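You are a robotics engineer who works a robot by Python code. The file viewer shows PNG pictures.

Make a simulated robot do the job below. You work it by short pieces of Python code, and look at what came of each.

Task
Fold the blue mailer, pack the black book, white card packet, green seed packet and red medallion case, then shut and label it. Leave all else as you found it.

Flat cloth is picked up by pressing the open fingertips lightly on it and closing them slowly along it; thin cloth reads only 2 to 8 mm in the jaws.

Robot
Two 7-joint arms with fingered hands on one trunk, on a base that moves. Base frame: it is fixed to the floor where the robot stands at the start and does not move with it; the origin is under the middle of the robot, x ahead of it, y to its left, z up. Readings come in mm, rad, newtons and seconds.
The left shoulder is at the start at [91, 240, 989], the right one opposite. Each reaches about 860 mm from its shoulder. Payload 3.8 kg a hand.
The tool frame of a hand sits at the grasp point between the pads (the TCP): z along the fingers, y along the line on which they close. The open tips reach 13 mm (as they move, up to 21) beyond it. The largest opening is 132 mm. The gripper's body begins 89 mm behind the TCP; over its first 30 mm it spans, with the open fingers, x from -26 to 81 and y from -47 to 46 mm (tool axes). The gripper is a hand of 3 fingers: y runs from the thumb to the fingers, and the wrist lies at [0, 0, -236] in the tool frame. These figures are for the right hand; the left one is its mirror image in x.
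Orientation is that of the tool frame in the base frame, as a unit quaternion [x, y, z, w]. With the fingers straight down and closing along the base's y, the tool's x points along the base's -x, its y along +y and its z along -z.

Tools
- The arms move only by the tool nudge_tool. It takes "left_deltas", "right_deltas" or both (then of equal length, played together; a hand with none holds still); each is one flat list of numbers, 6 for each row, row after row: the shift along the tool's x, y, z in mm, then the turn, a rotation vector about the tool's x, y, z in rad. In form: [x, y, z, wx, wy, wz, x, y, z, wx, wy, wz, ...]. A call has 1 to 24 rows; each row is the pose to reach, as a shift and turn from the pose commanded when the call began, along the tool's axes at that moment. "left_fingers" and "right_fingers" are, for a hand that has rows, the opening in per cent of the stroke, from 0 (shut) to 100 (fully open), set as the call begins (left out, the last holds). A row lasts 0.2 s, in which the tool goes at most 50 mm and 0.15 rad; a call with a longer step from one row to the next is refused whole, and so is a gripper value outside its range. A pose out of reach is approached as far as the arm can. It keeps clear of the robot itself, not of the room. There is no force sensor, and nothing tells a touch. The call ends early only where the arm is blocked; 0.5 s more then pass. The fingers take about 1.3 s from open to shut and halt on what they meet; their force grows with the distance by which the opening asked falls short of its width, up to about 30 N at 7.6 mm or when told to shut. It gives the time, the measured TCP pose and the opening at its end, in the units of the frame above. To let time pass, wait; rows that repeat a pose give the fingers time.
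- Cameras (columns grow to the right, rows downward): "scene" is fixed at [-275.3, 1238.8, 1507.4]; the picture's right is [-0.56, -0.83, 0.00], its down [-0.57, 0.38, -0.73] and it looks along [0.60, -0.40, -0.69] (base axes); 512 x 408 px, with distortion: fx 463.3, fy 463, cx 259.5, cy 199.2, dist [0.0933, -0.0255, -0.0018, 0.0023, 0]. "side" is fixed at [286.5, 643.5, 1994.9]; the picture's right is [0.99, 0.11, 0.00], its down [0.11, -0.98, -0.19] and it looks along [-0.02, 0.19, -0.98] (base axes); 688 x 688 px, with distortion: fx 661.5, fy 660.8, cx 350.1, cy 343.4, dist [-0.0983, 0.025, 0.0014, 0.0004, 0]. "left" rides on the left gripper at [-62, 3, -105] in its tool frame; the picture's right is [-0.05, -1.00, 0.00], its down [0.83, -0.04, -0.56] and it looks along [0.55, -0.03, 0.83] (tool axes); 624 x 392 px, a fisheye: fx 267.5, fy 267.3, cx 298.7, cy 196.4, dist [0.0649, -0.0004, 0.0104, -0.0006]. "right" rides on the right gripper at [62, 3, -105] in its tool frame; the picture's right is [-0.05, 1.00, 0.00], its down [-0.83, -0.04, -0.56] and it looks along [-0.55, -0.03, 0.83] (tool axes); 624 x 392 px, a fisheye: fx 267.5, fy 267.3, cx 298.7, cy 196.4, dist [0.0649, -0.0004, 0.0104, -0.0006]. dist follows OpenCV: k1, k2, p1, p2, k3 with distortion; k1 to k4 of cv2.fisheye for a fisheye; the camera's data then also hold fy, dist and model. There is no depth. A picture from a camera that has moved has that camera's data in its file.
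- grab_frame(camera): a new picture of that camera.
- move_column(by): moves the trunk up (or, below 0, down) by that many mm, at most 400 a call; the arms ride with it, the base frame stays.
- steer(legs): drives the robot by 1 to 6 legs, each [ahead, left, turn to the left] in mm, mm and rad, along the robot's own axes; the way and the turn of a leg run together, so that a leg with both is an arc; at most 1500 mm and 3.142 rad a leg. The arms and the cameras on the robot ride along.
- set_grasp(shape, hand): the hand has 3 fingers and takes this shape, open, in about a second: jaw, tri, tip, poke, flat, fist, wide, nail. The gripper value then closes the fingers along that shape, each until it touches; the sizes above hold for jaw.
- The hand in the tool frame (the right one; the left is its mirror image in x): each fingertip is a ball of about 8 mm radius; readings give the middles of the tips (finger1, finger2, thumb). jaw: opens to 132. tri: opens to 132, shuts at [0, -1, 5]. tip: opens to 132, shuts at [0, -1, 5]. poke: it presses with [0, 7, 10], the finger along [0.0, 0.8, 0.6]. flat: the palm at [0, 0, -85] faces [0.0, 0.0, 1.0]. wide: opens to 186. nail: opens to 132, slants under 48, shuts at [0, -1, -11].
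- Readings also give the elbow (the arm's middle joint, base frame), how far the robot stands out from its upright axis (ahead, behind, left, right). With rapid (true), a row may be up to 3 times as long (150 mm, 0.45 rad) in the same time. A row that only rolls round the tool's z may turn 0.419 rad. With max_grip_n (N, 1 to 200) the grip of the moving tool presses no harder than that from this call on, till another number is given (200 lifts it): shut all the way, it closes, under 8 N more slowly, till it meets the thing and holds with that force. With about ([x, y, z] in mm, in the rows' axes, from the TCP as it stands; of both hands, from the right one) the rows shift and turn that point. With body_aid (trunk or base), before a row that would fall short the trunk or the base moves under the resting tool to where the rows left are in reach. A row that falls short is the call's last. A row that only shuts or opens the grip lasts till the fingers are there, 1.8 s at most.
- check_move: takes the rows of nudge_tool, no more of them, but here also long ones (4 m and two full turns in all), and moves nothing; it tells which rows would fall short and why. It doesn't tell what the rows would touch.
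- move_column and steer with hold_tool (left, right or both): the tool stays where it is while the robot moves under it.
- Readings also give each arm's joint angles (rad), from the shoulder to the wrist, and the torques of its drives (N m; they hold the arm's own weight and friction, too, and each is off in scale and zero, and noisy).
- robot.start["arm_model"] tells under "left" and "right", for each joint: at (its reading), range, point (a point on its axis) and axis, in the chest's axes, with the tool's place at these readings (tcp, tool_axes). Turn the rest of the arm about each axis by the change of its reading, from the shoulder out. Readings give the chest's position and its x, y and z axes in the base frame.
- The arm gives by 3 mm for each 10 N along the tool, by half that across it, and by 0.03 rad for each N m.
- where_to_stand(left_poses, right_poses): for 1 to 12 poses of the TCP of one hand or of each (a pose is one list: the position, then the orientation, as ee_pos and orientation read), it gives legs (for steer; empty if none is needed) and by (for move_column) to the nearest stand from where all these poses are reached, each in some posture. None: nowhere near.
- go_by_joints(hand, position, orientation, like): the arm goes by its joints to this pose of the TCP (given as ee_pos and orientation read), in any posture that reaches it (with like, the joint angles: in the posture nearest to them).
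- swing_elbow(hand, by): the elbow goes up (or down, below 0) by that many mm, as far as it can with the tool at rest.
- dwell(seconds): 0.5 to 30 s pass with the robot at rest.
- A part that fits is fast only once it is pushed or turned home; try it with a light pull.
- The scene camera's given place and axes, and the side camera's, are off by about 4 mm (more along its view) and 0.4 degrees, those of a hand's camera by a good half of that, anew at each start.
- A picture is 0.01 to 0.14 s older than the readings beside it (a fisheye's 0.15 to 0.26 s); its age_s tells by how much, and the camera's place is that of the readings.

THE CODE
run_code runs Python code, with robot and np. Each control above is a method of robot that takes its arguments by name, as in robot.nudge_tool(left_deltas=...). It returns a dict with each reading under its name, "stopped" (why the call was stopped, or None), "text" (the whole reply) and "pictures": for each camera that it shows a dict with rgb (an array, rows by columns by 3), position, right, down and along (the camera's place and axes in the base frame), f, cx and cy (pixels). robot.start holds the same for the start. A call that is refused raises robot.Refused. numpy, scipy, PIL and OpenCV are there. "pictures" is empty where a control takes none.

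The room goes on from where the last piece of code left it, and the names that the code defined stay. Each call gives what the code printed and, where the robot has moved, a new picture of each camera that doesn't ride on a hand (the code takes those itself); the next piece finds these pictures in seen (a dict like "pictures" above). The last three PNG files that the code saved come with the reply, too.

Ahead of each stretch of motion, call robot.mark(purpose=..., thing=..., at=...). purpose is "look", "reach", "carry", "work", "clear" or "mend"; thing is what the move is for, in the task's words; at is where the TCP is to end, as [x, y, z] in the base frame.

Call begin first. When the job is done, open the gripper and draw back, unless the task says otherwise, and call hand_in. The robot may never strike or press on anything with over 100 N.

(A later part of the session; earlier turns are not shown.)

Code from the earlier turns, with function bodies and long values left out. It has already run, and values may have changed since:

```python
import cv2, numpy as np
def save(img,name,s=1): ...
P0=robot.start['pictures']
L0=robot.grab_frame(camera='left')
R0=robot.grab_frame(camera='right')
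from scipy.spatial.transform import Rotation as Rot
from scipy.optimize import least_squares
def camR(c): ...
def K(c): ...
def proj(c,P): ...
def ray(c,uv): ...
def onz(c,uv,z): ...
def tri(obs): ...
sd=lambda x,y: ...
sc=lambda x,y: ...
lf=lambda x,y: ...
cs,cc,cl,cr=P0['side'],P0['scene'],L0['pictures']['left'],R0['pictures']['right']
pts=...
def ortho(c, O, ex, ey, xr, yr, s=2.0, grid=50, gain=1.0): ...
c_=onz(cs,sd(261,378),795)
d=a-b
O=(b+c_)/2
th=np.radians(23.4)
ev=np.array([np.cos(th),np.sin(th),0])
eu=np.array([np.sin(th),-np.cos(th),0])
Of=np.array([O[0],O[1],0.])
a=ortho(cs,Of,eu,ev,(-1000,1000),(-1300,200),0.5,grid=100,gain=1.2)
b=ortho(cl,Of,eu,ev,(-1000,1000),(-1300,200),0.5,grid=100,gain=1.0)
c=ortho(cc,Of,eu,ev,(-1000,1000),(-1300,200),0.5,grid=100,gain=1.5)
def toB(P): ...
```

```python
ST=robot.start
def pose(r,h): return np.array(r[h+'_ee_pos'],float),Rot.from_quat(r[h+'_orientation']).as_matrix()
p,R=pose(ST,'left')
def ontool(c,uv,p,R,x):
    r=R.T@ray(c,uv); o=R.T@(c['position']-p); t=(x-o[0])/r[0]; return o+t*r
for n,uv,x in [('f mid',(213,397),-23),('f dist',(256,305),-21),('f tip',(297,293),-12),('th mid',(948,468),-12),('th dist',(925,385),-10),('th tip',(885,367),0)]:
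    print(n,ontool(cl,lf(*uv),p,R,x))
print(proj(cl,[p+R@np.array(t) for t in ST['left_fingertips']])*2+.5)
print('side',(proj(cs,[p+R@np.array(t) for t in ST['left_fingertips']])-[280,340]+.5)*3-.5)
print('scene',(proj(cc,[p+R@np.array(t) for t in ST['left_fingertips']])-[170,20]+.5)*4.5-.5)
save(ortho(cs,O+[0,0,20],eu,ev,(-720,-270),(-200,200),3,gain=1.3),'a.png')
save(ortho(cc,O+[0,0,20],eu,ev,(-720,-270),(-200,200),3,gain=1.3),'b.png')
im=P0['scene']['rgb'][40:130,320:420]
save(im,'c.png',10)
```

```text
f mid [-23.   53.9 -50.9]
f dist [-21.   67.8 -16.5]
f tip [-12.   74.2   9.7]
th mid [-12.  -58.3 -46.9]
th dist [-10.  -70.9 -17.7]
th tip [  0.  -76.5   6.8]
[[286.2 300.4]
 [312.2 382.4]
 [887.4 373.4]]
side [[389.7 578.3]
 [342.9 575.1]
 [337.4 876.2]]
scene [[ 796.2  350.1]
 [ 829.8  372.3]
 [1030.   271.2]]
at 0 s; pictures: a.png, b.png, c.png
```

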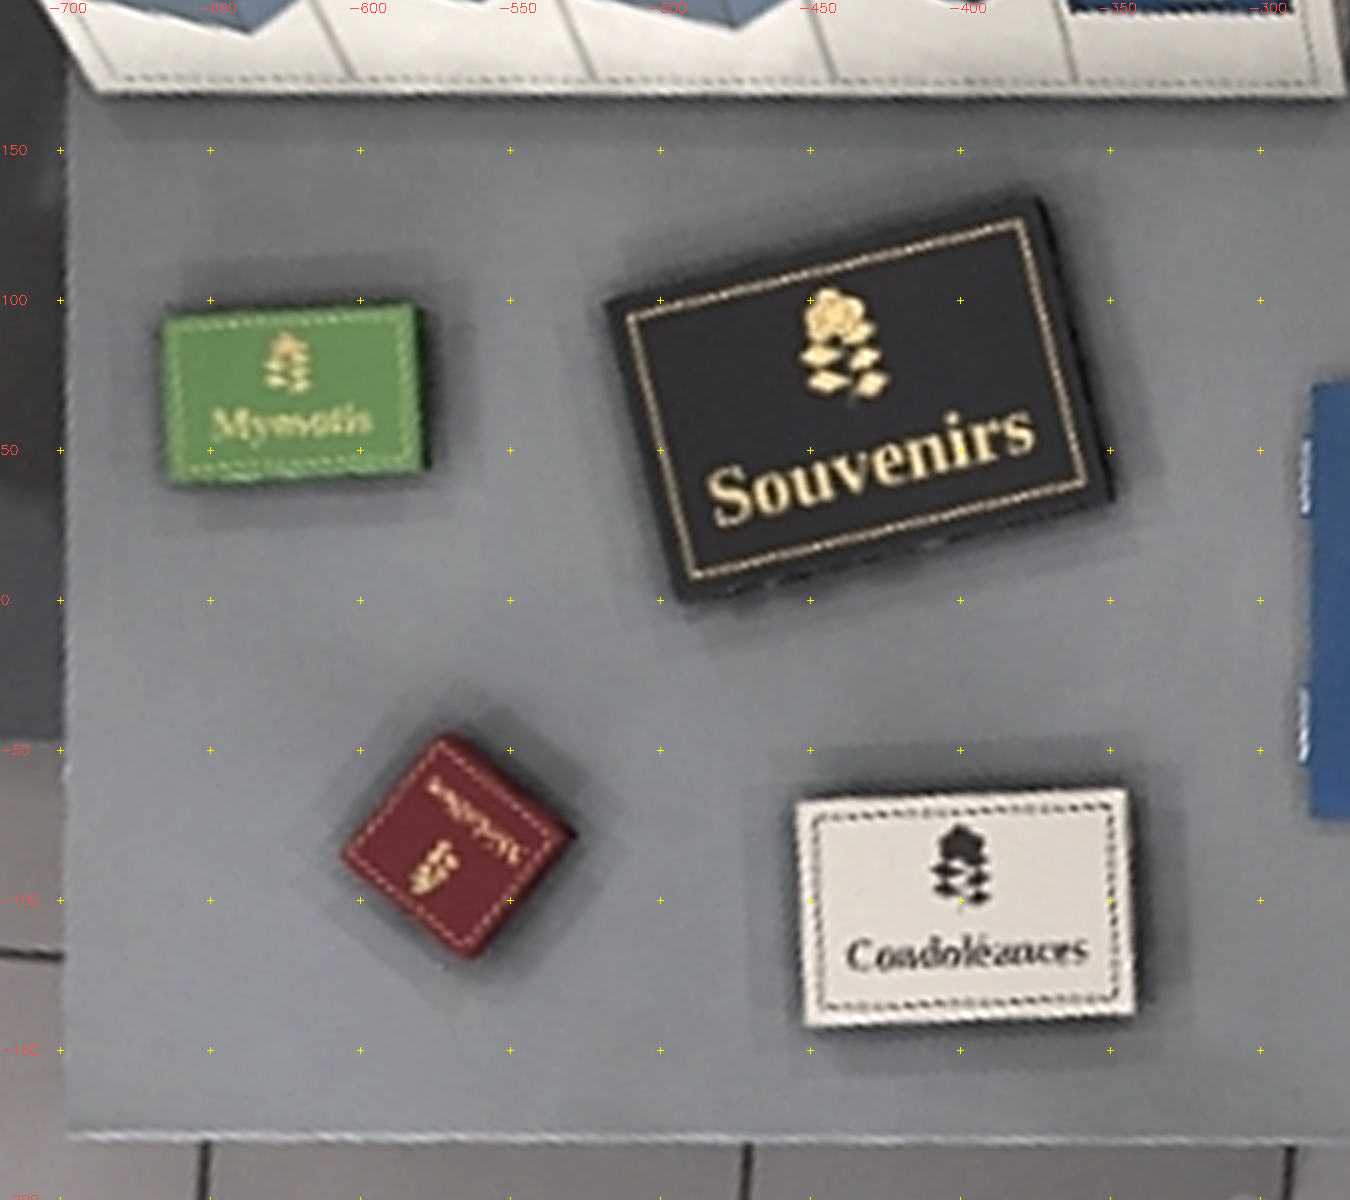

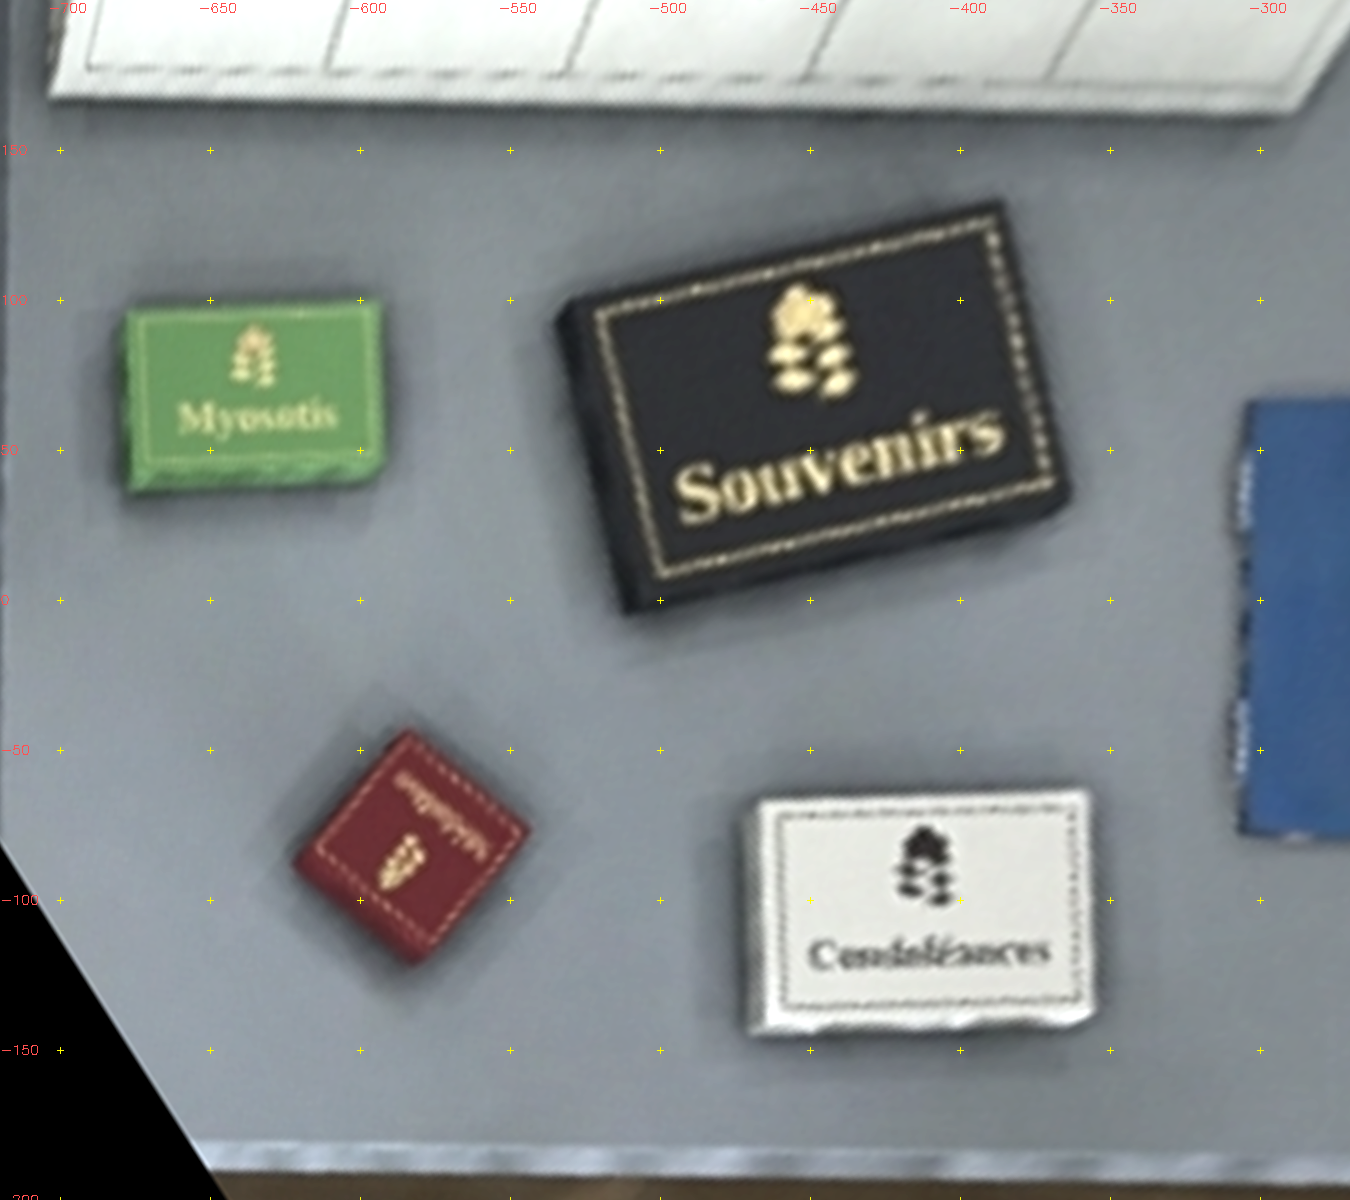

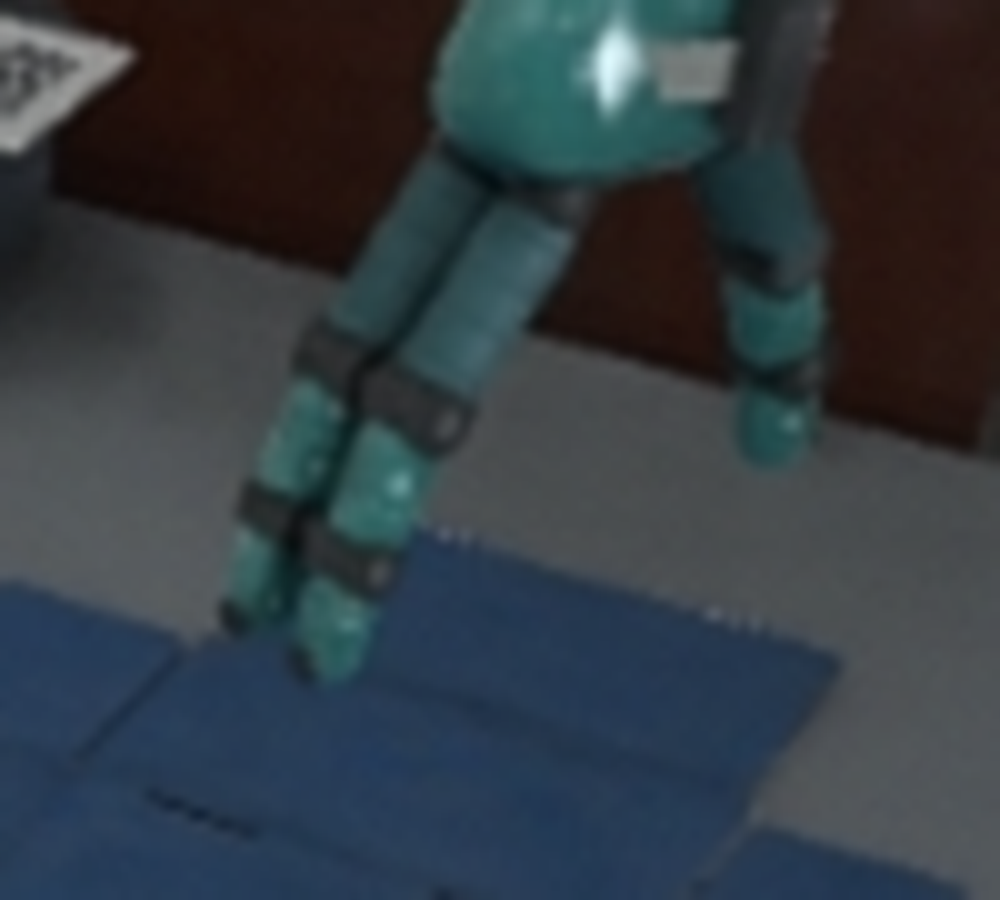

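```python
def show(r,keys=('stopped','clock','left_ee_pos','left_orientation','left_grip_width','right_ee_pos','right_orientation','right_grip_width','left_joint angles','right_joint angles','robot x, y, heading','chest position','chest axes','stands out','trunk travel left (down, up)')):
    for k in keys:
        if k in r: print(k,r[k])
HC=[cl]  # hand pictures for calibration
robot.mark(purpose='reach',thing='blue mailer',at=[376,482,949])
r=robot.move_column(by=130,hold_tool='both')
show(r)
```

```text
stopped None
clock 3.3
left_ee_pos [375.8, 481.4, 948.2]
left_orientation [0.0, 1.0, 0.0, 0.001]
left_grip_width 131.9
right_ee_pos [371.5, 12.1, 1020.8]
right_orientation [0.001, 1.0, 0.0, 0.001]
right_grip_width 131.8
left_joint angles [0.609, 2.066, -0.485, 1.913, -1.171, 1.244, -1.3]
right_joint angles [1.946, 0.656, -1.063, 1.908, 1.773, -1.763, 0.14]
robot x, y, heading [2.5, 1.5, 0.002]
chest position [21.1, -0.2, 1132.7]
chest axes [[0.9452, 0.0, -0.3265], [0.0, 1.0, 0.0], [0.3265, 0.0, 0.9452]]
stands out [463.0, 280.0, 603.0, 341.0]
trunk travel left (down, up) [-430.0, 52.0]
at 3 s; pictures: scene, side
```

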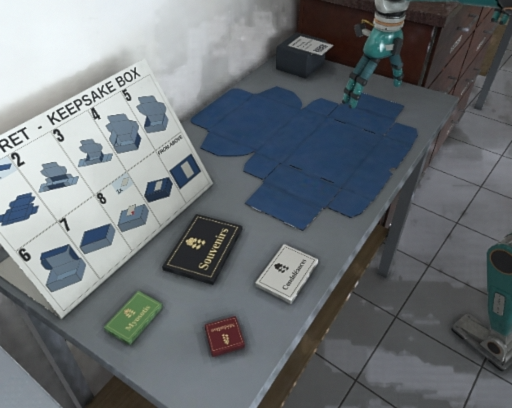

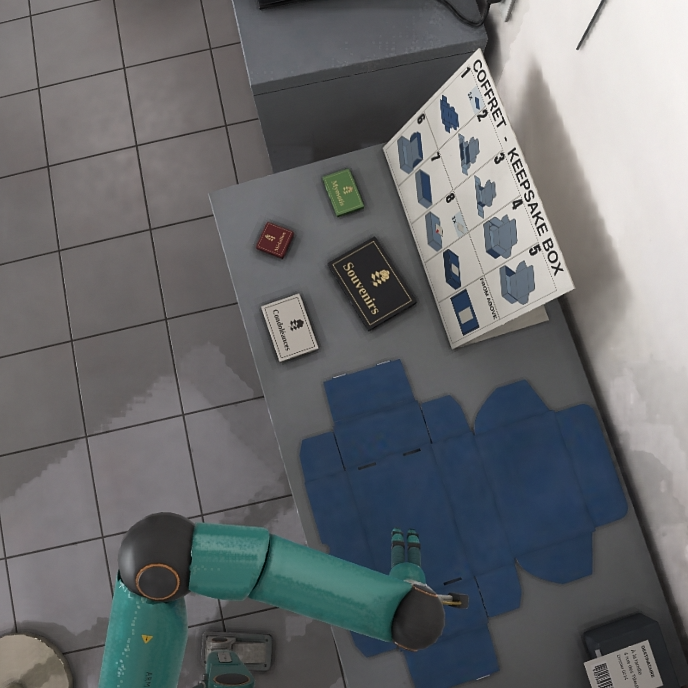

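```python
def leg_to(r,xy,h):
    x,y,h0=r['robot x, y, heading']; w=h-h0
    d=np.array(xy)-[x,y]; c,s=np.cos(h0),np.sin(h0); d=np.array([c*d[0]+s*d[1],-s*d[0]+c*d[1]])
    if abs(w)>1e-4:
        M=np.array([[np.sin(w),-(1-np.cos(w))],[1-np.cos(w),np.sin(w)]])/w; d=np.linalg.solve(M,d)
    return [float(d[0]),float(d[1]),float(w)]
tg=O+(-520)*ev+0*eu
lg=leg_to(r,tg[:2],np.radians(23.2)); print(tg,lg)
robot.mark(purpose='reach',thing='blue mailer',at=[float(x) for x in (O-480*eu-145*ev+[0,0,153])])
r=robot.steer(legs=[lg]); show(r)
L1=robot.grab_frame(camera='left')['pictures']['left']; R1=robot.grab_frame(camera='right')['pictures']['right']
save(L1['rgb'],'a.png',2); save(R1['rgb'],'b.png',2)
print(toB(r['left_ee_pos']),toB(r['right_ee_pos']))
```

```text
[-76.9 353.8 795. ] [-6.606098387418426, 363.5302851220921, 0.40291638646268446]
stopped None
clock 7.3
left_ee_pos [76.3, 942.1, 948.1]
left_orientation [-0.2, 0.98, 0.0, 0.001]
left_grip_width 131.9
right_ee_pos [259.5, 510.6, 1020.3]
right_orientation [-0.199, 0.98, -0.001, 0.0]
right_grip_width 131.8
left_joint angles [0.609, 2.068, -0.485, 1.913, -1.171, 1.244, -1.3]
right_joint angles [1.946, 0.656, -1.063, 1.908, 1.775, -1.763, 0.14]
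robot x, y, heading [-80.9, 350.4, 0.404]
chest position [-60.5, 361.5, 1134.5]
chest axes [[0.8692, 0.3713, -0.3266], [-0.3929, 0.9196, -0.0003], [0.3003, 0.1285, 0.9452]]
stands out [463.0, 280.0, 603.0, 341.0]
trunk travel left (down, up) [-431.0, 51.0]
[-479.1 -145.8  153.1] [ -10.3 -149.   225.3]
at 7 s; pictures: scene, side, a.png, b.png
```

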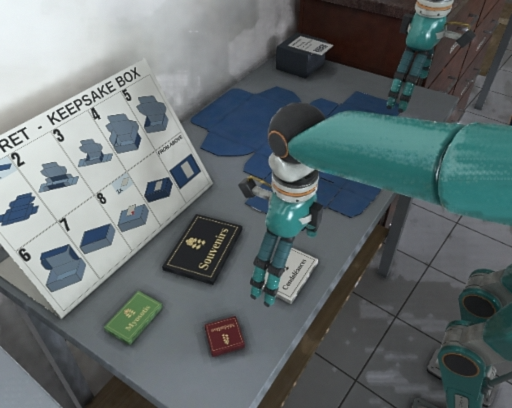

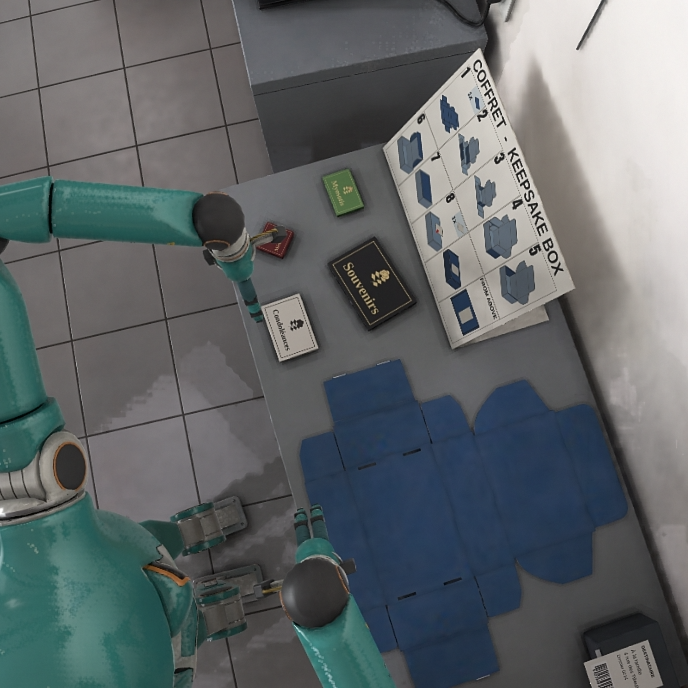

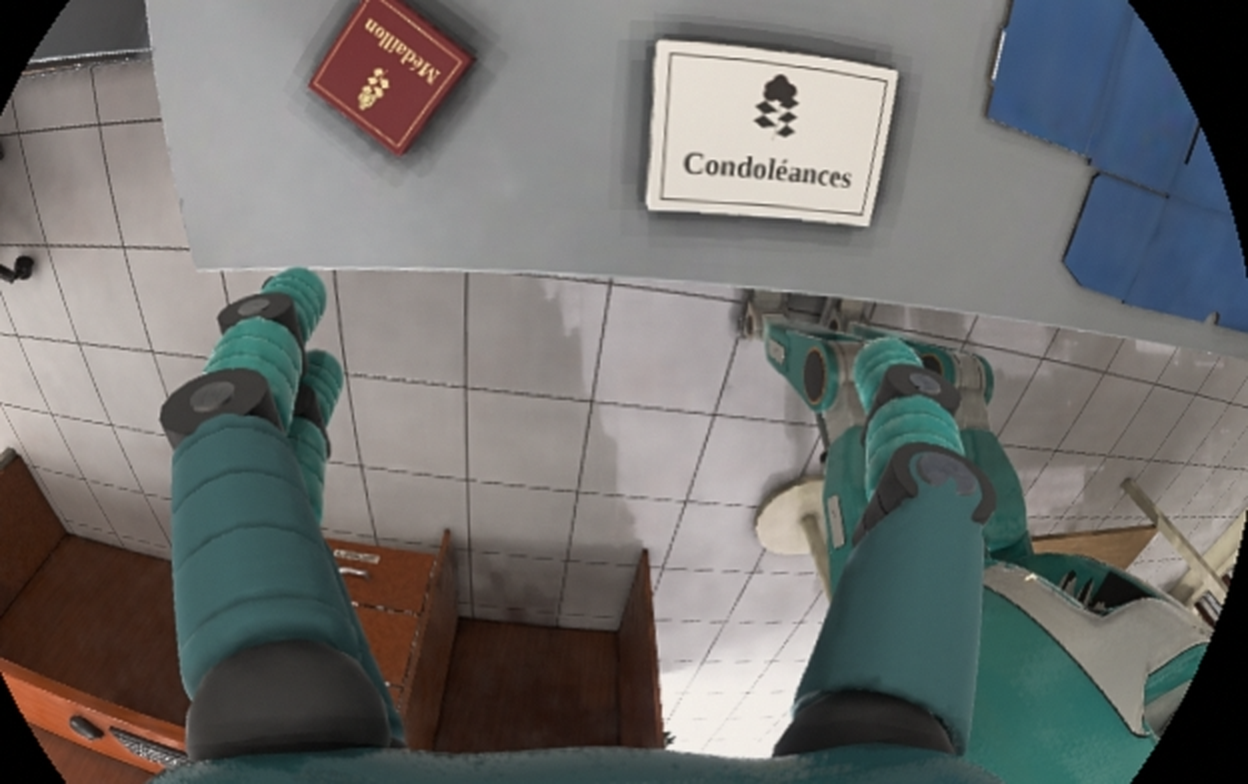

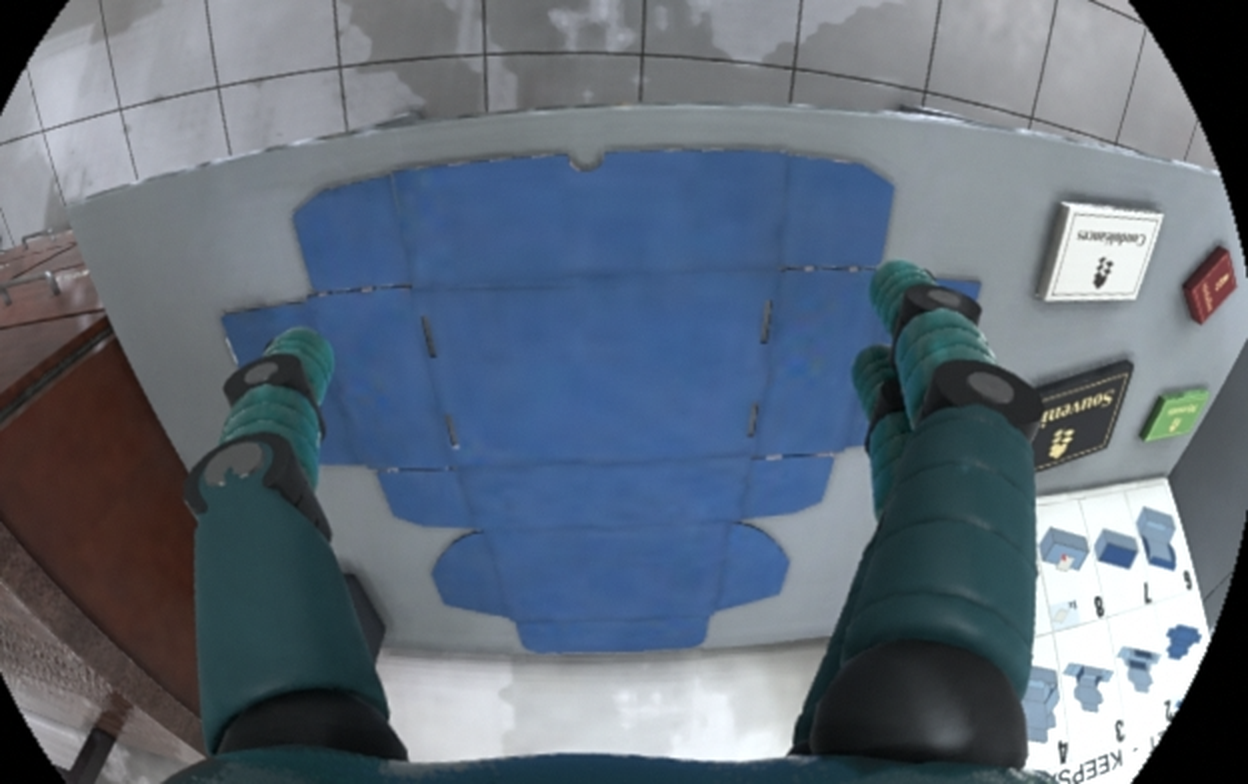

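```python
S1=robot.grab_frame(camera='side')['pictures']['side']; C1=robot.grab_frame(camera='scene')['pictures']['scene']
r1=r
def blue(im):
    f=im.astype(np.float32); return np.clip((f[...,2]-f[...,0])/(f.sum(-1)+30)*4,0,1)
def patch(c,u,v,z=0,h=22,s=2):
    return ortho(c,O+[0,0,z],eu,ev,(u-h,u+h),(v-h,v+h),s,grid=0)
feat={'sLB':(-117.5,42.5),'sLF':(-117.5,-42),'sRB':(117.5,42),'sRF':(117.5,-42),'LB':(-285,74),'LF':(-285,-73),'RB':(286,73),'RF':(286,-76),
'notch':(0,-153),'eLF':(-192,-142),'eRF':(192,-142),'eLB':(-192,144),'eRB':(192,144),'dL':(-180,283),'dR':(183,281),'tL':(-102,380),'tR':(103,380),'nL':(-112,308),'nR':(114,308),'cLF':(-200,-80),'cRF':(200,-80),'cLB':(-200,80),'cRB':(200,80)}
views={'S0':cs,'S1':S1,'C0':cc,'L0':cl,'R0':cr,'L1':L1,'R1':R1}
rows=[]
for vn,c in views.items():
    rows.append(np.hstack([np.pad(patch(c,*uv,z=3,h=22,s=1.5),((1,1),(1,1),(0,0))) for uv in feat.values()]))
save(np.clip(np.vstack(rows)*1.4,0,255).astype(np.uint8),'a.png')
print(list(feat))
```

```text
['sLB', 'sLF', 'sRB', 'sRF', 'LB', 'LF', 'RB', 'RF', 'notch', 'eLF', 'eRF', 'eLB', 'eRB', 'dL', 'dR', 'tL', 'tR', 'nL', 'nR', 'cLF', 'cRF', 'cLB', 'cRB']
at 7 s; pictures: a.png
```

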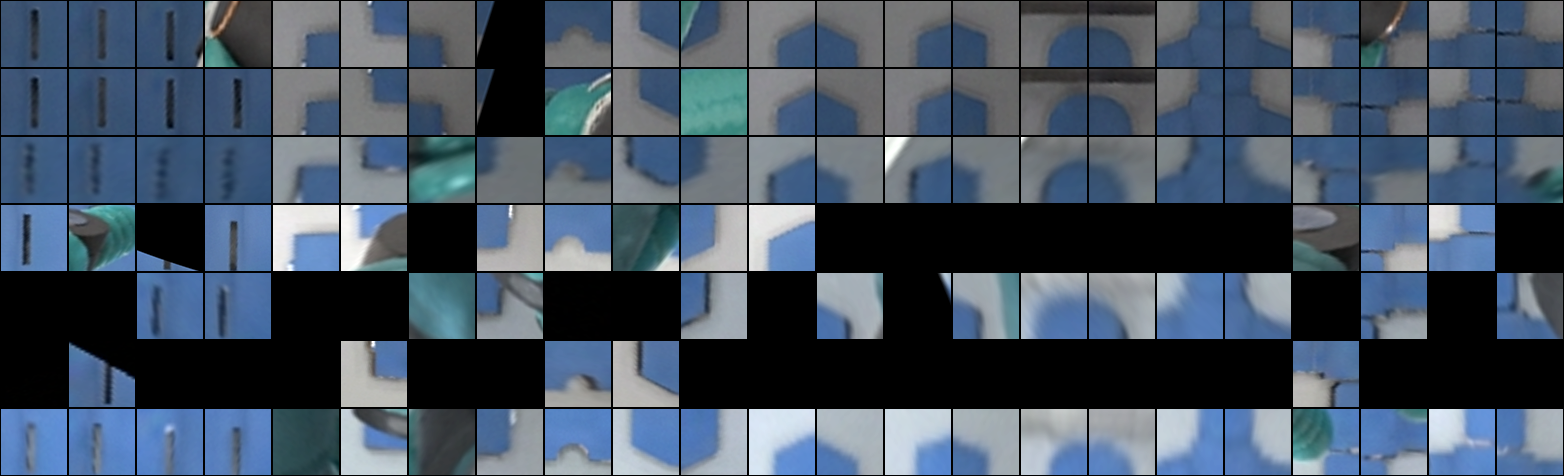

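```python
use={'S1':['sLB','sLF','sRB','sRF','LB','LF','RB','eLF','eLB','eRB','dL','dR','nL','nR'],
'S0':['notch'],
'C0':['sLB','sLF','sRB','sRF','LB','LF','notch','eLF','eLB','eRB','dL','dR','nL','nR'],
'L0':['sLB','sRF','LB','notch','eLB'],
'R0':['sRB','sRF','dR','nR','nL'],
'L1':['LF','notch','eLF'],
'R1':['sLB','sLF','sRB','sRF','notch','eLF','eLB','eRB','dL','dR','nL','nR']}
def fmap(im,name):
    if name[0]=='s':
        g=im[...,2].astype(np.float32); return g/g.mean()
    b=blue(im); lo,hi=np.percentile(b,[8,92]); return np.clip((b-lo)/(hi-lo),0,1)
obs=[]
for vn,names in use.items():
    for n in names:
        ref=cs if n=='notch' else S1
        u,v=feat[n]; hh=20 if n[0]=='s' else 13
        T=fmap(patch(ref,u,v,z=3,h=hh,s=4),n); I=fmap(patch(views[vn],u,v,z=3,h=hh+12,s=4),n)
        if n[0]=='s': T=T[:,50:-50]; I=I[:,50:-50]
        m=cv2.matchTemplate(I,T,cv2.TM_CCOEFF_NORMED); _,mx,_,loc=cv2.minMaxLoc(m)
        du,dv=loc[0]/4-12,12-loc[1]/4
        if mx>0.6: obs.append((vn,n,proj(views[vn],O+[0,0,3]+(u+du)*eu+(v+dv)*ev)[0]))
        if vn[0]!='S': print(vn,n,round(mx,2),du,dv,end=' | ')
# crops for the fingertips in the fixed cameras
def crop(c,P,h=14,s=12,marks=None):
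    uv=proj(c,P).mean(0); x0,y0=int(uv[0])-h,int(uv[1])-h
    im=np.pad(c['rgb'],((200,200),(200,200),(0,0)))[y0+200:y0+200+2*h,x0+200:x0+200+2*h]
    im=cv2.resize(im,None,fx=s,fy=s,interpolation=cv2.INTER_CUBIC)
    for q in np.atleast_2d(P if marks is None else marks):
        a=(proj(c,q)[0]-[x0,y0]+.5)*s-.5; rad=8*c['f']/np.linalg.norm(q-c['position'])*s
        cv2.circle(im,(int(a[0]),int(a[1])),int(rad),(255,255,0),1)
    return im
def tips(r,h):
    p,R=pose(r,h); return np.array([p+R@np.array(t) for t in r[h+'_fingertips']])
a=np.hstack([crop(cc,tips(ST,'left')[:2]),crop(cc,tips(ST,'left')[2:]),crop(C1,tips(r1,'left')[:2]),crop(C1,tips(r1,'right')[:2])])
b=np.hstack([crop(cs,tips(ST,'left')[:2]),crop(S1,tips(r1,'left')[2:]),crop(S1,tips(r1,'right')[:2]),crop(C1,tips(r1,'left')[2:])])
save(np.clip(np.vstack([a,b])*1.4,0,255).astype(np.uint8),'a.png')
```

```text
Traceback (most recent call last):
  File "code10", line 20, in <module>
    m=cv2.matchTemplate(I,T,cv2.TM_CCOEFF_NORMED); _,mx,_,loc=cv2.minMaxLoc(m)
cv2.error: OpenCV(4.12.0) /io/opencv/modules/imgproc/src/templmatch.cpp:1168: error: (-215:Assertion failed) (depth == CV_8U || depth == CV_32F) && type == _templ.type() && _img.dims() <= 2 in function 'matchTemplate'
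at 7 s; pictures: none, as the robot has not moved
```

```python
obs=[]
for vn,names in use.items():
    for n in names:
        ref=cs if n=='notch' else S1
        u,v=feat[n]; hh=20 if n[0]=='s' else 13
        T=fmap(patch(ref,u,v,z=3,h=hh,s=4),n).astype(np.float32); I=fmap(patch(views[vn],u,v,z=3,h=hh+12,s=4),n).astype(np.float32)
        if n[0]=='s': T=T[:,50:-50]; I=I[:,50:-50]
        m=cv2.matchTemplate(I,T,cv2.TM_CCOEFF_NORMED); _,mx,_,loc=cv2.minMaxLoc(m)
        du,dv=loc[0]/4-12,12-loc[1]/4
        if mx>0.6: obs.append((vn,n,proj(views[vn],O+[0,0,3]+(u+du)*eu+(v+dv)*ev)[0]))
        if vn[0]!='S': print(vn,n,round(mx,2),du,dv,end=' | ')
def crop(c,P,h=14,s=12,marks=None):
    uv=proj(c,P).mean(0); x0,y0=int(uv[0])-h,int(uv[1])-h
    im=np.pad(c['rgb'],((200,200),(200,200),(0,0)))[y0+200:y0+200+2*h,x0+200:x0+200+2*h]
    im=cv2.resize(im,None,fx=s,fy=s,interpolation=cv2.INTER_CUBIC)
    for q in np.atleast_2d(P if marks is None else marks):
        a=(proj(c,q)[0]-[x0,y0]+.5)*s-.5; rad=8*c['f']/np.linalg.norm(q-c['position'])*s
        cv2.circle(im,(int(a[0]),int(a[1])),int(rad),(255,255,0),1)
    return im
def tips(r,h):
    p,R=pose(r,h); return np.array([p+R@np.array(t) for t in r[h+'_fingertips']])
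a=np.hstack([crop(cc,tips(ST,'left')[:2]),crop(cc,tips(ST,'left')[2:]),crop(C1,tips(r1,'left')[:2]),crop(C1,tips(r1,'right')[:2])])
b=np.hstack([crop(cs,tips(ST,'left')[:2]),crop(S1,tips(r1,'left')[2:]),crop(S1,tips(r1,'right')[:2]),crop(C1,tips(r1,'left')[2:])])
save(np.clip(np.vstack([a,b])*1.4,0,255).astype(np.uint8),'a.png')
a=np.hstack([crop(L1,tips(r1,'left')[i:i+1],h=35,s=6) for i in range(3)]);b=np.hstack([crop(R1,tips(r1,'right')[i:i+1],h=35,s=6) for i in range(3)])
save(np.vstack([a,b]),'b.png')
```

```text
C0 sLB 0.9 -3.25 1.25 | C0 sLF 0.94 -4.25 1.25 | C0 sRB 0.84 -5.0 -1.75 | C0 sRF 0.83 -6.0 -2.0 | C0 LB 0.99 -4.25 2.25 | C0 LF 0.99 -5.5 1.5 | C0 notch 0.99 -5.5 0.25 | C0 eLF 0.98 -7.25 1.0 | C0 eLB 0.99 -5.25 1.0 | C0 eRB 0.98 -5.75 -2.0 | C0 dL 0.99 -3.75 1.0 | C0 dR 0.97 -5.25 -1.75 | C0 nL 0.99 -4.0 1.25 | C0 nR 0.97 -5.0 -2.0 | L0 sLB 0.97 -5.5 -0.5 | L0 sRF 0.96 -2.75 -4.5 | L0 LB 1.0 -8.0 2.0 | L0 notch 1.0 -5.75 -4.0 | L0 eLB 1.0 -6.0 2.0 | R0 sRB 0.94 -9.25 -2.0 | R0 sRF 0.94 -10.25 -3.75 | R0 dR 0.99 -5.0 -2.0 | R0 nR 0.99 -3.25 -2.5 | R0 nL 0.96 -7.25 0.5 | L1 LF 0.99 1.5 -1.5 | L1 notch 0.99 2.75 -5.75 | L1 eLF 0.99 0.5 -3.5 | R1 sLB 0.89 -3.25 -3.5 | R1 sLF 0.9 -4.25 -3.75 | R1 sRB 0.83 0.25 -7.75 | R1 sRF 0.95 -0.75 -5.75 | R1 notch 0.99 -2.5 -6.5 | R1 eLF 1.0 -5.5 -5.0 | R1 eLB 0.99 -2.0 -3.5 | R1 eRB 0.99 0.5 -6.5 | R1 dL 0.99 -0.5 -3.75 | R1 dR 0.98 0.75 -6.75 | R1 nL 0.98 0.5 -5.25 | R1 nR 0.98 0.75 -7.75 |
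at 7 s; pictures: a.png, b.png
```

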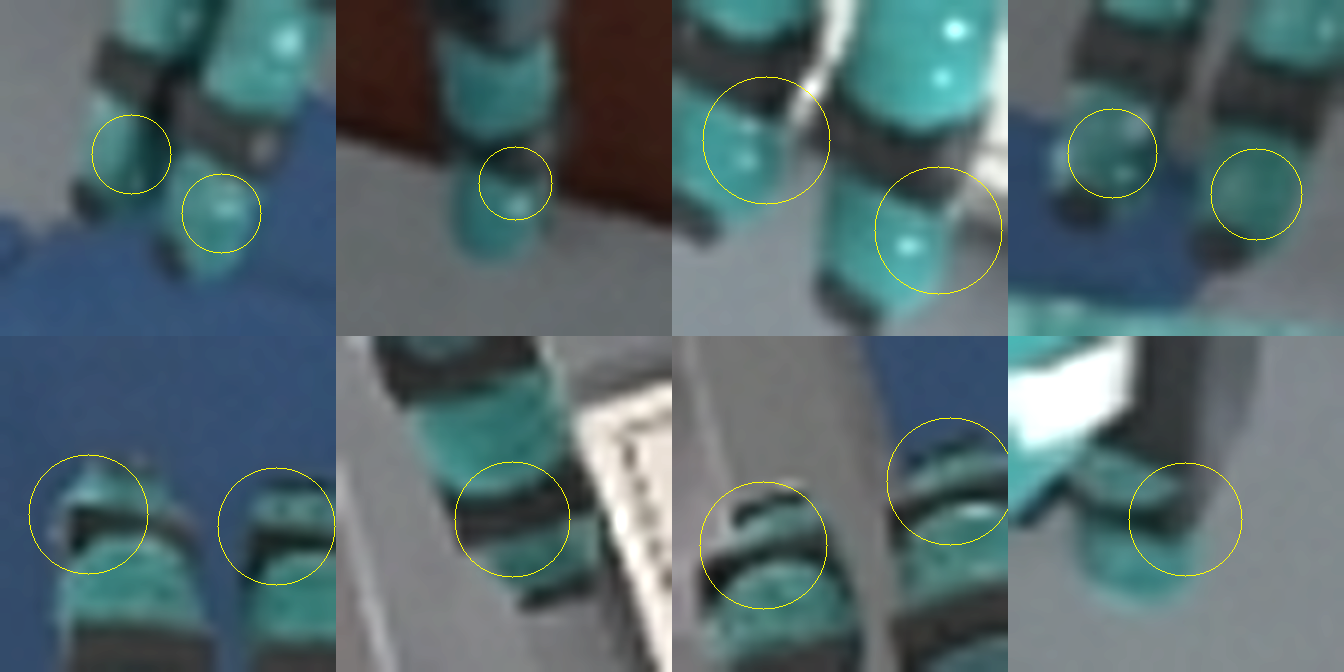

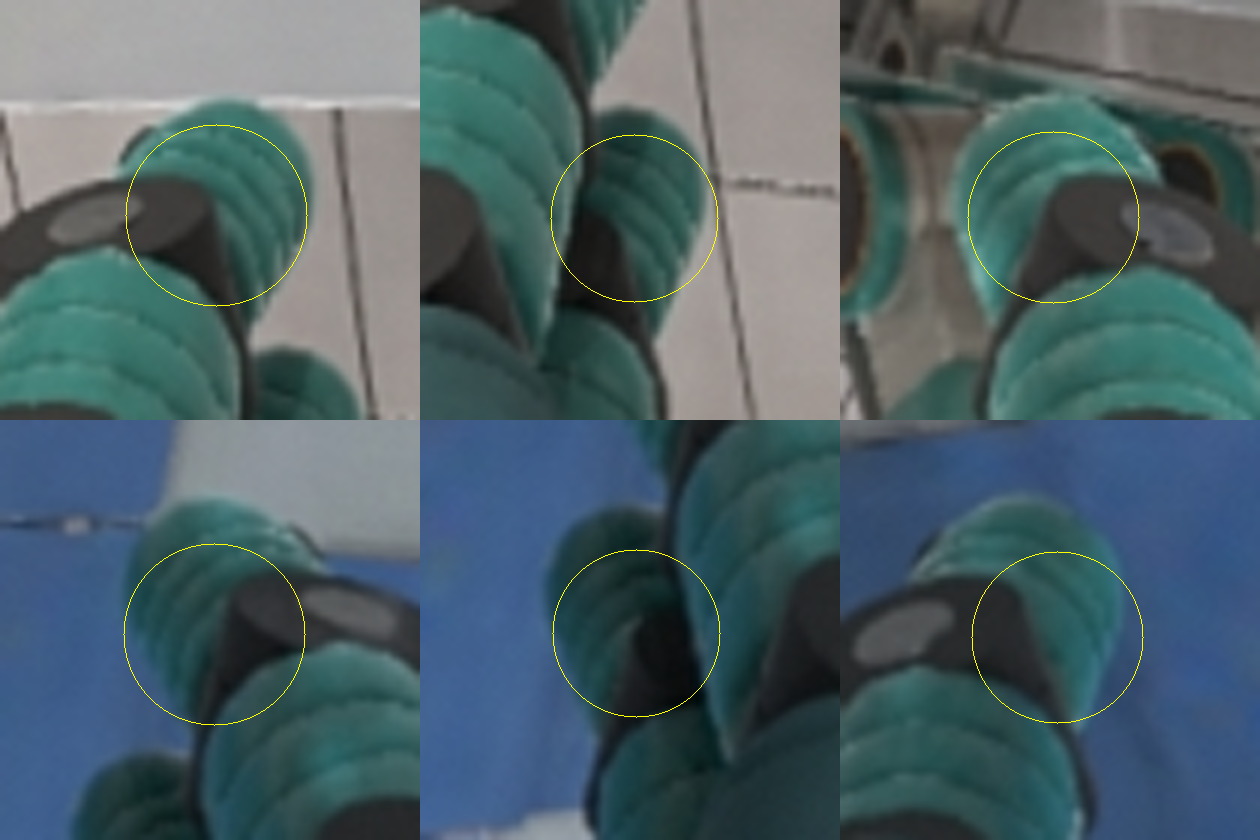

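```python
def corr(c,x):
    d=dict(c); R=camR(c); R2=Rot.from_rotvec(x[3:6]).as_matrix()@R
    d['position']=c['position']+R.T@x[:3]; d['right'],d['down'],d['along']=R2; return d
camidx={'S':0,'C':1,'L':2,'R':3}
tobs=[]
def addtip(vn,P,off,s,w): tobs.append((vn,P,proj(views[vn],P)[0]+np.array(off)/s,w))
views['C1']=C1
tl,tr_,t0=tips(r1,'left'),tips(r1,'right'),tips(ST,'left')
for P,o in zip(tl,[(7,-25),(-13,-29),(-7,-28)]): addtip('L1',P,o,6,1.5)
for P,o in zip(tr_,[(-1,-44),(-7,-44),(-31,-48)]): addtip('R1',P,o,6,1.5)
addtip('C0',t0[0],(-14,25),12,.8);addtip('C0',t0[1],(-10,24),12,.8);addtip('C0',t0[2],(-22,36),12,.8)
addtip('C1',tl[0],(-45,22),12,.8);addtip('C1',tl[1],(-52,26),12,.8);addtip('C1',tr_[0],(-8,18),12,.8);addtip('C1',tr_[1],(-14,18),12,.8);addtip('C1',tl[2],(-45,28),12,.8)
addtip('S0',t0[1],(30,5),12,.8);addtip('S1',tl[2],(32,22),12,.8);addtip('S1',tr_[0],(14,12),12,.8);addtip('S1',tr_[1],(16,14),12,.8)
names=sorted(set(o[1] for o in obs))
def res(x):
    cx=x[:24].reshape(4,6); z=x[24]; pp=x[25:].reshape(-1,2); out=[]
    cams={vn:corr(c,cx[camidx[vn[0]]]) for vn,c in views.items()}
    for vn,n,uv in obs:
        q=pp[names.index(n)]; P=O+q[0]*eu+q[1]*ev+[0,0,z]
        out+=list((proj(cams[vn],P)[0]-uv)/(0.3 if vn[0] in 'SC' else 0.6))
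    for vn,P,uv,w in tobs: out+=list((proj(cams[vn],P)[0]-uv)/w)
    pr=np.array([[3,3,6,.005,.005,.005]]*2+[[1.7,1.7,2.5,.003,.003,.003]]*2)
    return np.r_[out,(cx/pr).ravel()]
x0=np.r_[np.zeros(24),3,np.array([feat[n] for n in names]).ravel()]
sol=least_squares(res,x0,loss='soft_l1',x_scale='jac')
x=sol.x; CX=x[:24].reshape(4,6).copy()
J=sol.jac; cov=np.linalg.inv(J.T@J)
print(np.round(CX*[1,1,1,57.3,57.3,57.3],2)); print('z',795+x[24],np.sqrt(cov[24,24]),'rms',np.sqrt(np.mean(sol.fun**2)))
for n,q in zip(names,x[25:].reshape(-1,2)): print(n,q,q-feat[n])
```

```text
[[ 0.  -0.  -2.2 -0.1  0.1 -0.3]
 [ 5.3  0.2  3.1 -0.2  0.   0.1]
 [-0.4  1.8 -0.6 -0.  -0.2  0.2]
 [ 1.   2.9  1.3  0.3 -0.1  0.2]]
z 803.8177886115436 0.6426051931385214 rms 0.6200986167558096
LB [-286.7   71.7] [-1.7 -2.3]
LF [-287.4  -74.8] [-2.4 -1.8]
RB [282.   68.1] [-4.  -4.9]
dL [-181.2  279.3] [-1.2 -3.7]
dR [180.2 275.8] [-2.8 -5.2]
eLB [-194.  141.] [-2. -3.]
eLF [-195.5 -143.9] [-3.5 -1.9]
eRB [188.7 139.3] [-3.3 -4.7]
nL [-113.4  304.1] [-1.4 -3.9]
nR [111.8 302.8] [-2.2 -5.2]
notch [  -3.6 -155.6] [-3.6 -2.6]
sLB [-119.9   39.5] [-2.4 -3. ]
sLF [-120.4  -44.4] [-2.9 -2.4]
sRB [114.4  37.7] [-3.1 -4.3]
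sRF [113.8 -46. ] [-3.7 -4. ]
at 7 s; pictures: none, as the robot has not moved
```

```python
O=O-3.0*eu-3.3*ev; O[2]=802.0
th=np.radians(22.98); ev=np.array([np.cos(th),np.sin(th),0]); eu=np.array([np.sin(th),-np.cos(th),0]); ew=np.array([0,0,1.])
B=np.c_[eu,ev,ew]
def W(p): return O+np.array(p,float)@B.T
def toB(P): return (np.array(P,float)-O)@B
def fix(c,n): return corr(c,CX[{'side':0,'scene':1,'left':2,'right':3}[n]])
RAW=[]
def grab(n):
    c=robot.grab_frame(camera=n)['pictures'][n]; RAW.append((n,c)); return fix(c,n)
def unit(a): a=np.array(a,float); return a/np.linalg.norm(a)
def ori(z,y):
    z=unit(z); y=np.array(y,float); y=unit(y-(y@z)*z); return np.c_[np.cross(y,z),y,z]
def rot(ax,deg): return Rot.from_rotvec(unit(ax)*np.radians(deg)).as_matrix()
U,V,Wz=np.eye(3)
def meas(r,h):
    p,R=pose(r,h); return toB(p),B.T@R
CMD={}; LAST={'r':r1}
def sync(h=None):
    for k in ([h] if h else ['left','right']): CMD[k]=meas(LAST['r'],k)
sync()
def ang(R1,R2): return np.linalg.norm(Rot.from_matrix(R1.T@R2).as_rotvec())
def lerp(a,b,t):
    rv=Rot.from_matrix(a[1].T@b[1]).as_rotvec()
    return (a[0]+(b[0]-a[0])*t, a[1]@Rot.from_rotvec(rv*t).as_matrix())
def path(start,wps,step=40,astep=0.13,n=None):
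    # poses through the waypoints, at an even pace
    pts=[start]+[(np.array(p,float),R) for p,R in wps]
    L=[max(np.linalg.norm(b[0]-a[0])/step,ang(a[1],b[1])/astep,1e-6) for a,b in zip(pts,pts[1:])]
    cum=np.r_[0,np.cumsum(L)]; N=n or max(1,int(np.ceil(cum[-1]))); out=[]
    for s in np.linspace(0,cum[-1],N+1)[1:]:
        i=min(np.searchsorted(cum,s-1e-9)-1,len(L)-1); i=max(i,0); out.append(lerp(pts[i],pts[i+1],(s-cum[i])/L[i]))
    return out
def deltas(start,rows):
    p0,R0=start; out=[]
    for p,R in rows: out+=list(R0.T@(p-p0))+list(Rot.from_matrix(R0.T@R).as_rotvec())
    return [float(x) for x in out]
def check(left=None,right=None):
    kw={}
    if left: kw['left_deltas']=deltas(CMD['left'],left)
    if right: kw['right_deltas']=deltas(CMD['right'],right)
    print(robot.check_move(**kw)['text'])
def status(r=None):
    r=r or LAST['r']
    for h in ('left','right'):
        p,R=meas(r,h); e=Rot.from_matrix(R@CMD[h][1].T).as_rotvec()*57.3
        print(h,'p',p,'err',p-CMD[h][0],'aerr',e,'g',r[h+'_grip_width'],'q',' '.join('%.2f'%a for a in r[h+'_joint angles']),'elb',np.round(toB(r[h+'_elbow'])))
def btips(h,r=None): return toB(tips(r or LAST['r'],h))
def go(left=None,right=None,lf=None,rf=None,quiet=False,**kw0):
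    n=max(len(left or []),len(right or []))
    if left: left=list(left)+[left[-1]]*(n-len(left))
    if right: right=list(right)+[right[-1]]*(n-len(right))
    k=int(np.ceil(n/24)); size=int(np.ceil(n/k))
    for i in range(0,n,size):
        kw=dict(kw0)
        for h,rows,f in (('left',left,lf),('right',right,rf)):
            if rows:
                kw[h+'_deltas']=deltas(CMD[h],rows[i:i+size])
                if f is not None and i==0: kw[h+'_fingers']=float(f)
        r=robot.nudge_tool(**kw); LAST['r']=r
        for h,rows in (('left',left),('right',right)):
            if rows: CMD[h]=rows[i:i+size][-1]
        if r['stopped']:
            print('STOPPED',r['stopped']); print(r['text']); status(); raise RuntimeError('stopped')
    if not quiet: status()
    return r
def mark(purpose,thing,p): robot.mark(purpose=purpose,thing=thing,at=[float(round(x,1)) for x in W(p)])
# arm model
AM=ST['arm_model']
def fk(h,q):
    m=AM[h]; R=np.eye(3); t=np.zeros(3); pts=[];axs=[]
    for i in range(7):
        p=np.array(m['point'][i]); a=unit(m['axis'][i]); pts.append(R@p+t); axs.append(R@a)
        Ri=Rot.from_rotvec(a*(q[i]-m['at'][i])).as_matrix(); t=t+R@(p-Ri@p); R=R@Ri
    return R@np.array(m['tcp'])+t,R@np.array(m['tool_axes']).T,np.array(pts),np.array(axs)
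def chest(r=None):
    r=r or LAST['r']; return toB(r['chest position']),B.T@np.array(r['chest axes']).T
for h in ('left','right'):
    p,R,pts,_=fk(h,r1[h+'_joint angles']); cp,cR=chest(); print(h,cp+cR@p,CMD[h][0],ang(cR@R,CMD[h][1]),'shoulder',cp+cR@pts[1])
# finger joints with the corrected cameras
p,R=pose(r1,'left'); c=fix(L1,'left')
for n,uv,x in [('f mid',(213,397),-23),('f dist',(256,305),-21),('th mid',(948,468),-12),('th dist',(925,385),-10)]:
    print(n,ontool(c,lf(*uv),p,R,x))
PIN_R=ori([0,0,-1],[-1,0,0])
al=55; RF=ori([0,np.sin(np.radians(al)),-np.cos(np.radians(al))],[0,-1,0])
pr=np.array([55,-172,30.])-RF@[0,50,12]
check(left=[(np.array([-45,0,50.]),PIN_R)],right=[(pr,RF)])
```

```text
left [-475.1 -144.7  146. ] [-475.  -146.   146.1] 0.002605057915566718 shoulder [-235.8 -468.1  325.4]
right [  -5.9 -147.6  218.3] [  -6.2 -145.8  218.3] 0.0026329240175770024 shoulder [ 240.7 -452.4  345. ]
f mid [-23.   55.6 -52.8]
f dist [-21.   69.5 -18.2]
th mid [-12.  -58.5 -48.2]
th dist [-10.  -71.6 -18.2]
right hand would fall short: row 1 (row 1: the arm would meet the robot's body; short by 31.0 mm and 0.367 rad; the last pose is in reach with the trunk moved by 50.0 mm; with body_aid the robot looks for a place from which the rows are in reach)
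left fingertips at the last pose, as now bent (base frame): [[362.0, 676.0, 846.0], [340.0, 667.0, 846.0], [409.0, 535.0, 847.0]]
right fingertips at the last pose, as now bent (base frame): [[245.0, 425.0, 816.0], [235.0, 447.0, 816.0], [318.0, 468.0, 939.0]]
at 7 s; pictures: scene, side
```

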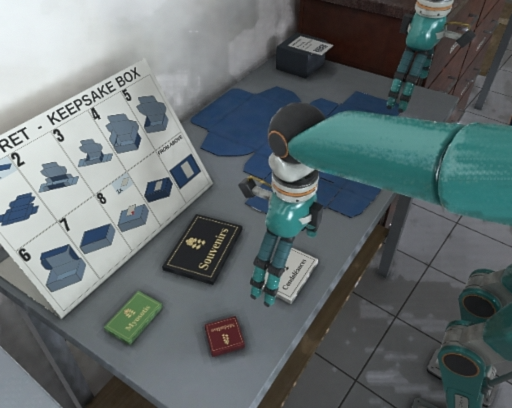

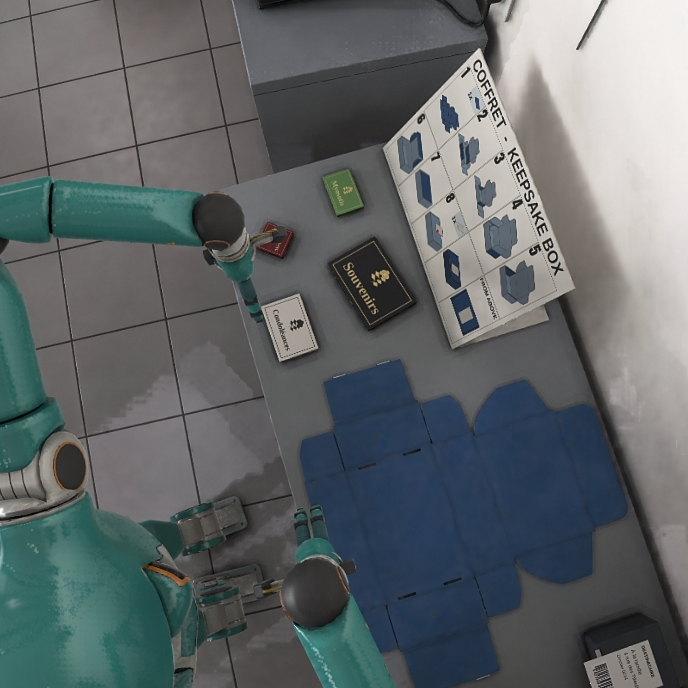

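```python
def tiltv(al):  # fingers on the robot's side, tool pointing down and away by al degrees
    return ori([0,np.sin(np.radians(al)),-np.cos(np.radians(al))],[0,-1,0])
RF=tiltv(10)
pr=np.array([62,-172,32.])-RF@[0,24,-5]
lp=path(CMD['left'],[((-300,-60,125),PIN_R),((-110,0,80),PIN_R),((-45,0,40),PIN_R)],n=14)
rp=path(CMD['right'],[((62,-155,130),lerp((pr,CMD['right'][1]),(pr,RF),0.6)[1]),(pr,RF)],n=14)
check(lp,rp)
mark('reach','blue mailer',pr)
r=robot.set_grasp(shape='nail',hand='right'); LAST['r']=r
print(r['right_fingertips'],r['right_grip_width'])
r=go(lp,rp,lf=72,rf=24)
print(r['left_fingertips'],r['right_fingertips']); print(btips('left'),btips('right'))
L2,R2=grab('left'),grab('right'); r2=r
save(L2['rgb'],'a.png',2); save(R2['rgb'],'b.png',2)
```

```text
every row is in reach
left fingertips at the last pose, as now bent (base frame): [[362.0, 676.0, 836.0], [340.0, 667.0, 836.0], [409.0, 535.0, 837.0]]
right fingertips at the last pose, as now bent (base frame): [[222.0, 407.0, 815.0], [212.0, 429.0, 815.0], [352.0, 475.0, 842.0]]
[[11.9, 73.6, 5.1], [-11.9, 74.4, 4.9], [0.4, -74.5, 4.3]] 131.8
left p [-44.6   2.3  38.8] err [ 0.4  2.3 -1.2] aerr [0.1 0.1 0.2] g 93.2 q 1.52 0.61 -1.04 1.48 -1.85 1.67 -0.43 elb [-301. -149.  255.]
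right p [  62.  -148.8   31.8] err [-0.  -1.3  0.6] aerr [ 0.  0. -0.] g 32.5 q 1.65 0.80 -1.41 2.22 1.20 -1.49 -1.33 elb [ 356. -153.  303.]
[[-11.8, 55.9, 4.2], [12.2, 55.0, 5.2], [0.9, -56.3, 3.5]] [[12.4, 24.1, -11.0], [-11.8, 23.5, -11.3], [-0.1, -25.4, -12.2]]
[[-100.5   13.9   34.7]
 [ -99.6  -10.1   33.7]
 [  11.7    1.6   35.2]] [[  74.4 -174.5   38.4]
 [  50.2 -173.9   38.8]
 [  61.9 -125.9   48.2]]
at 11 s; pictures: scene, side, a.png, b.png
```

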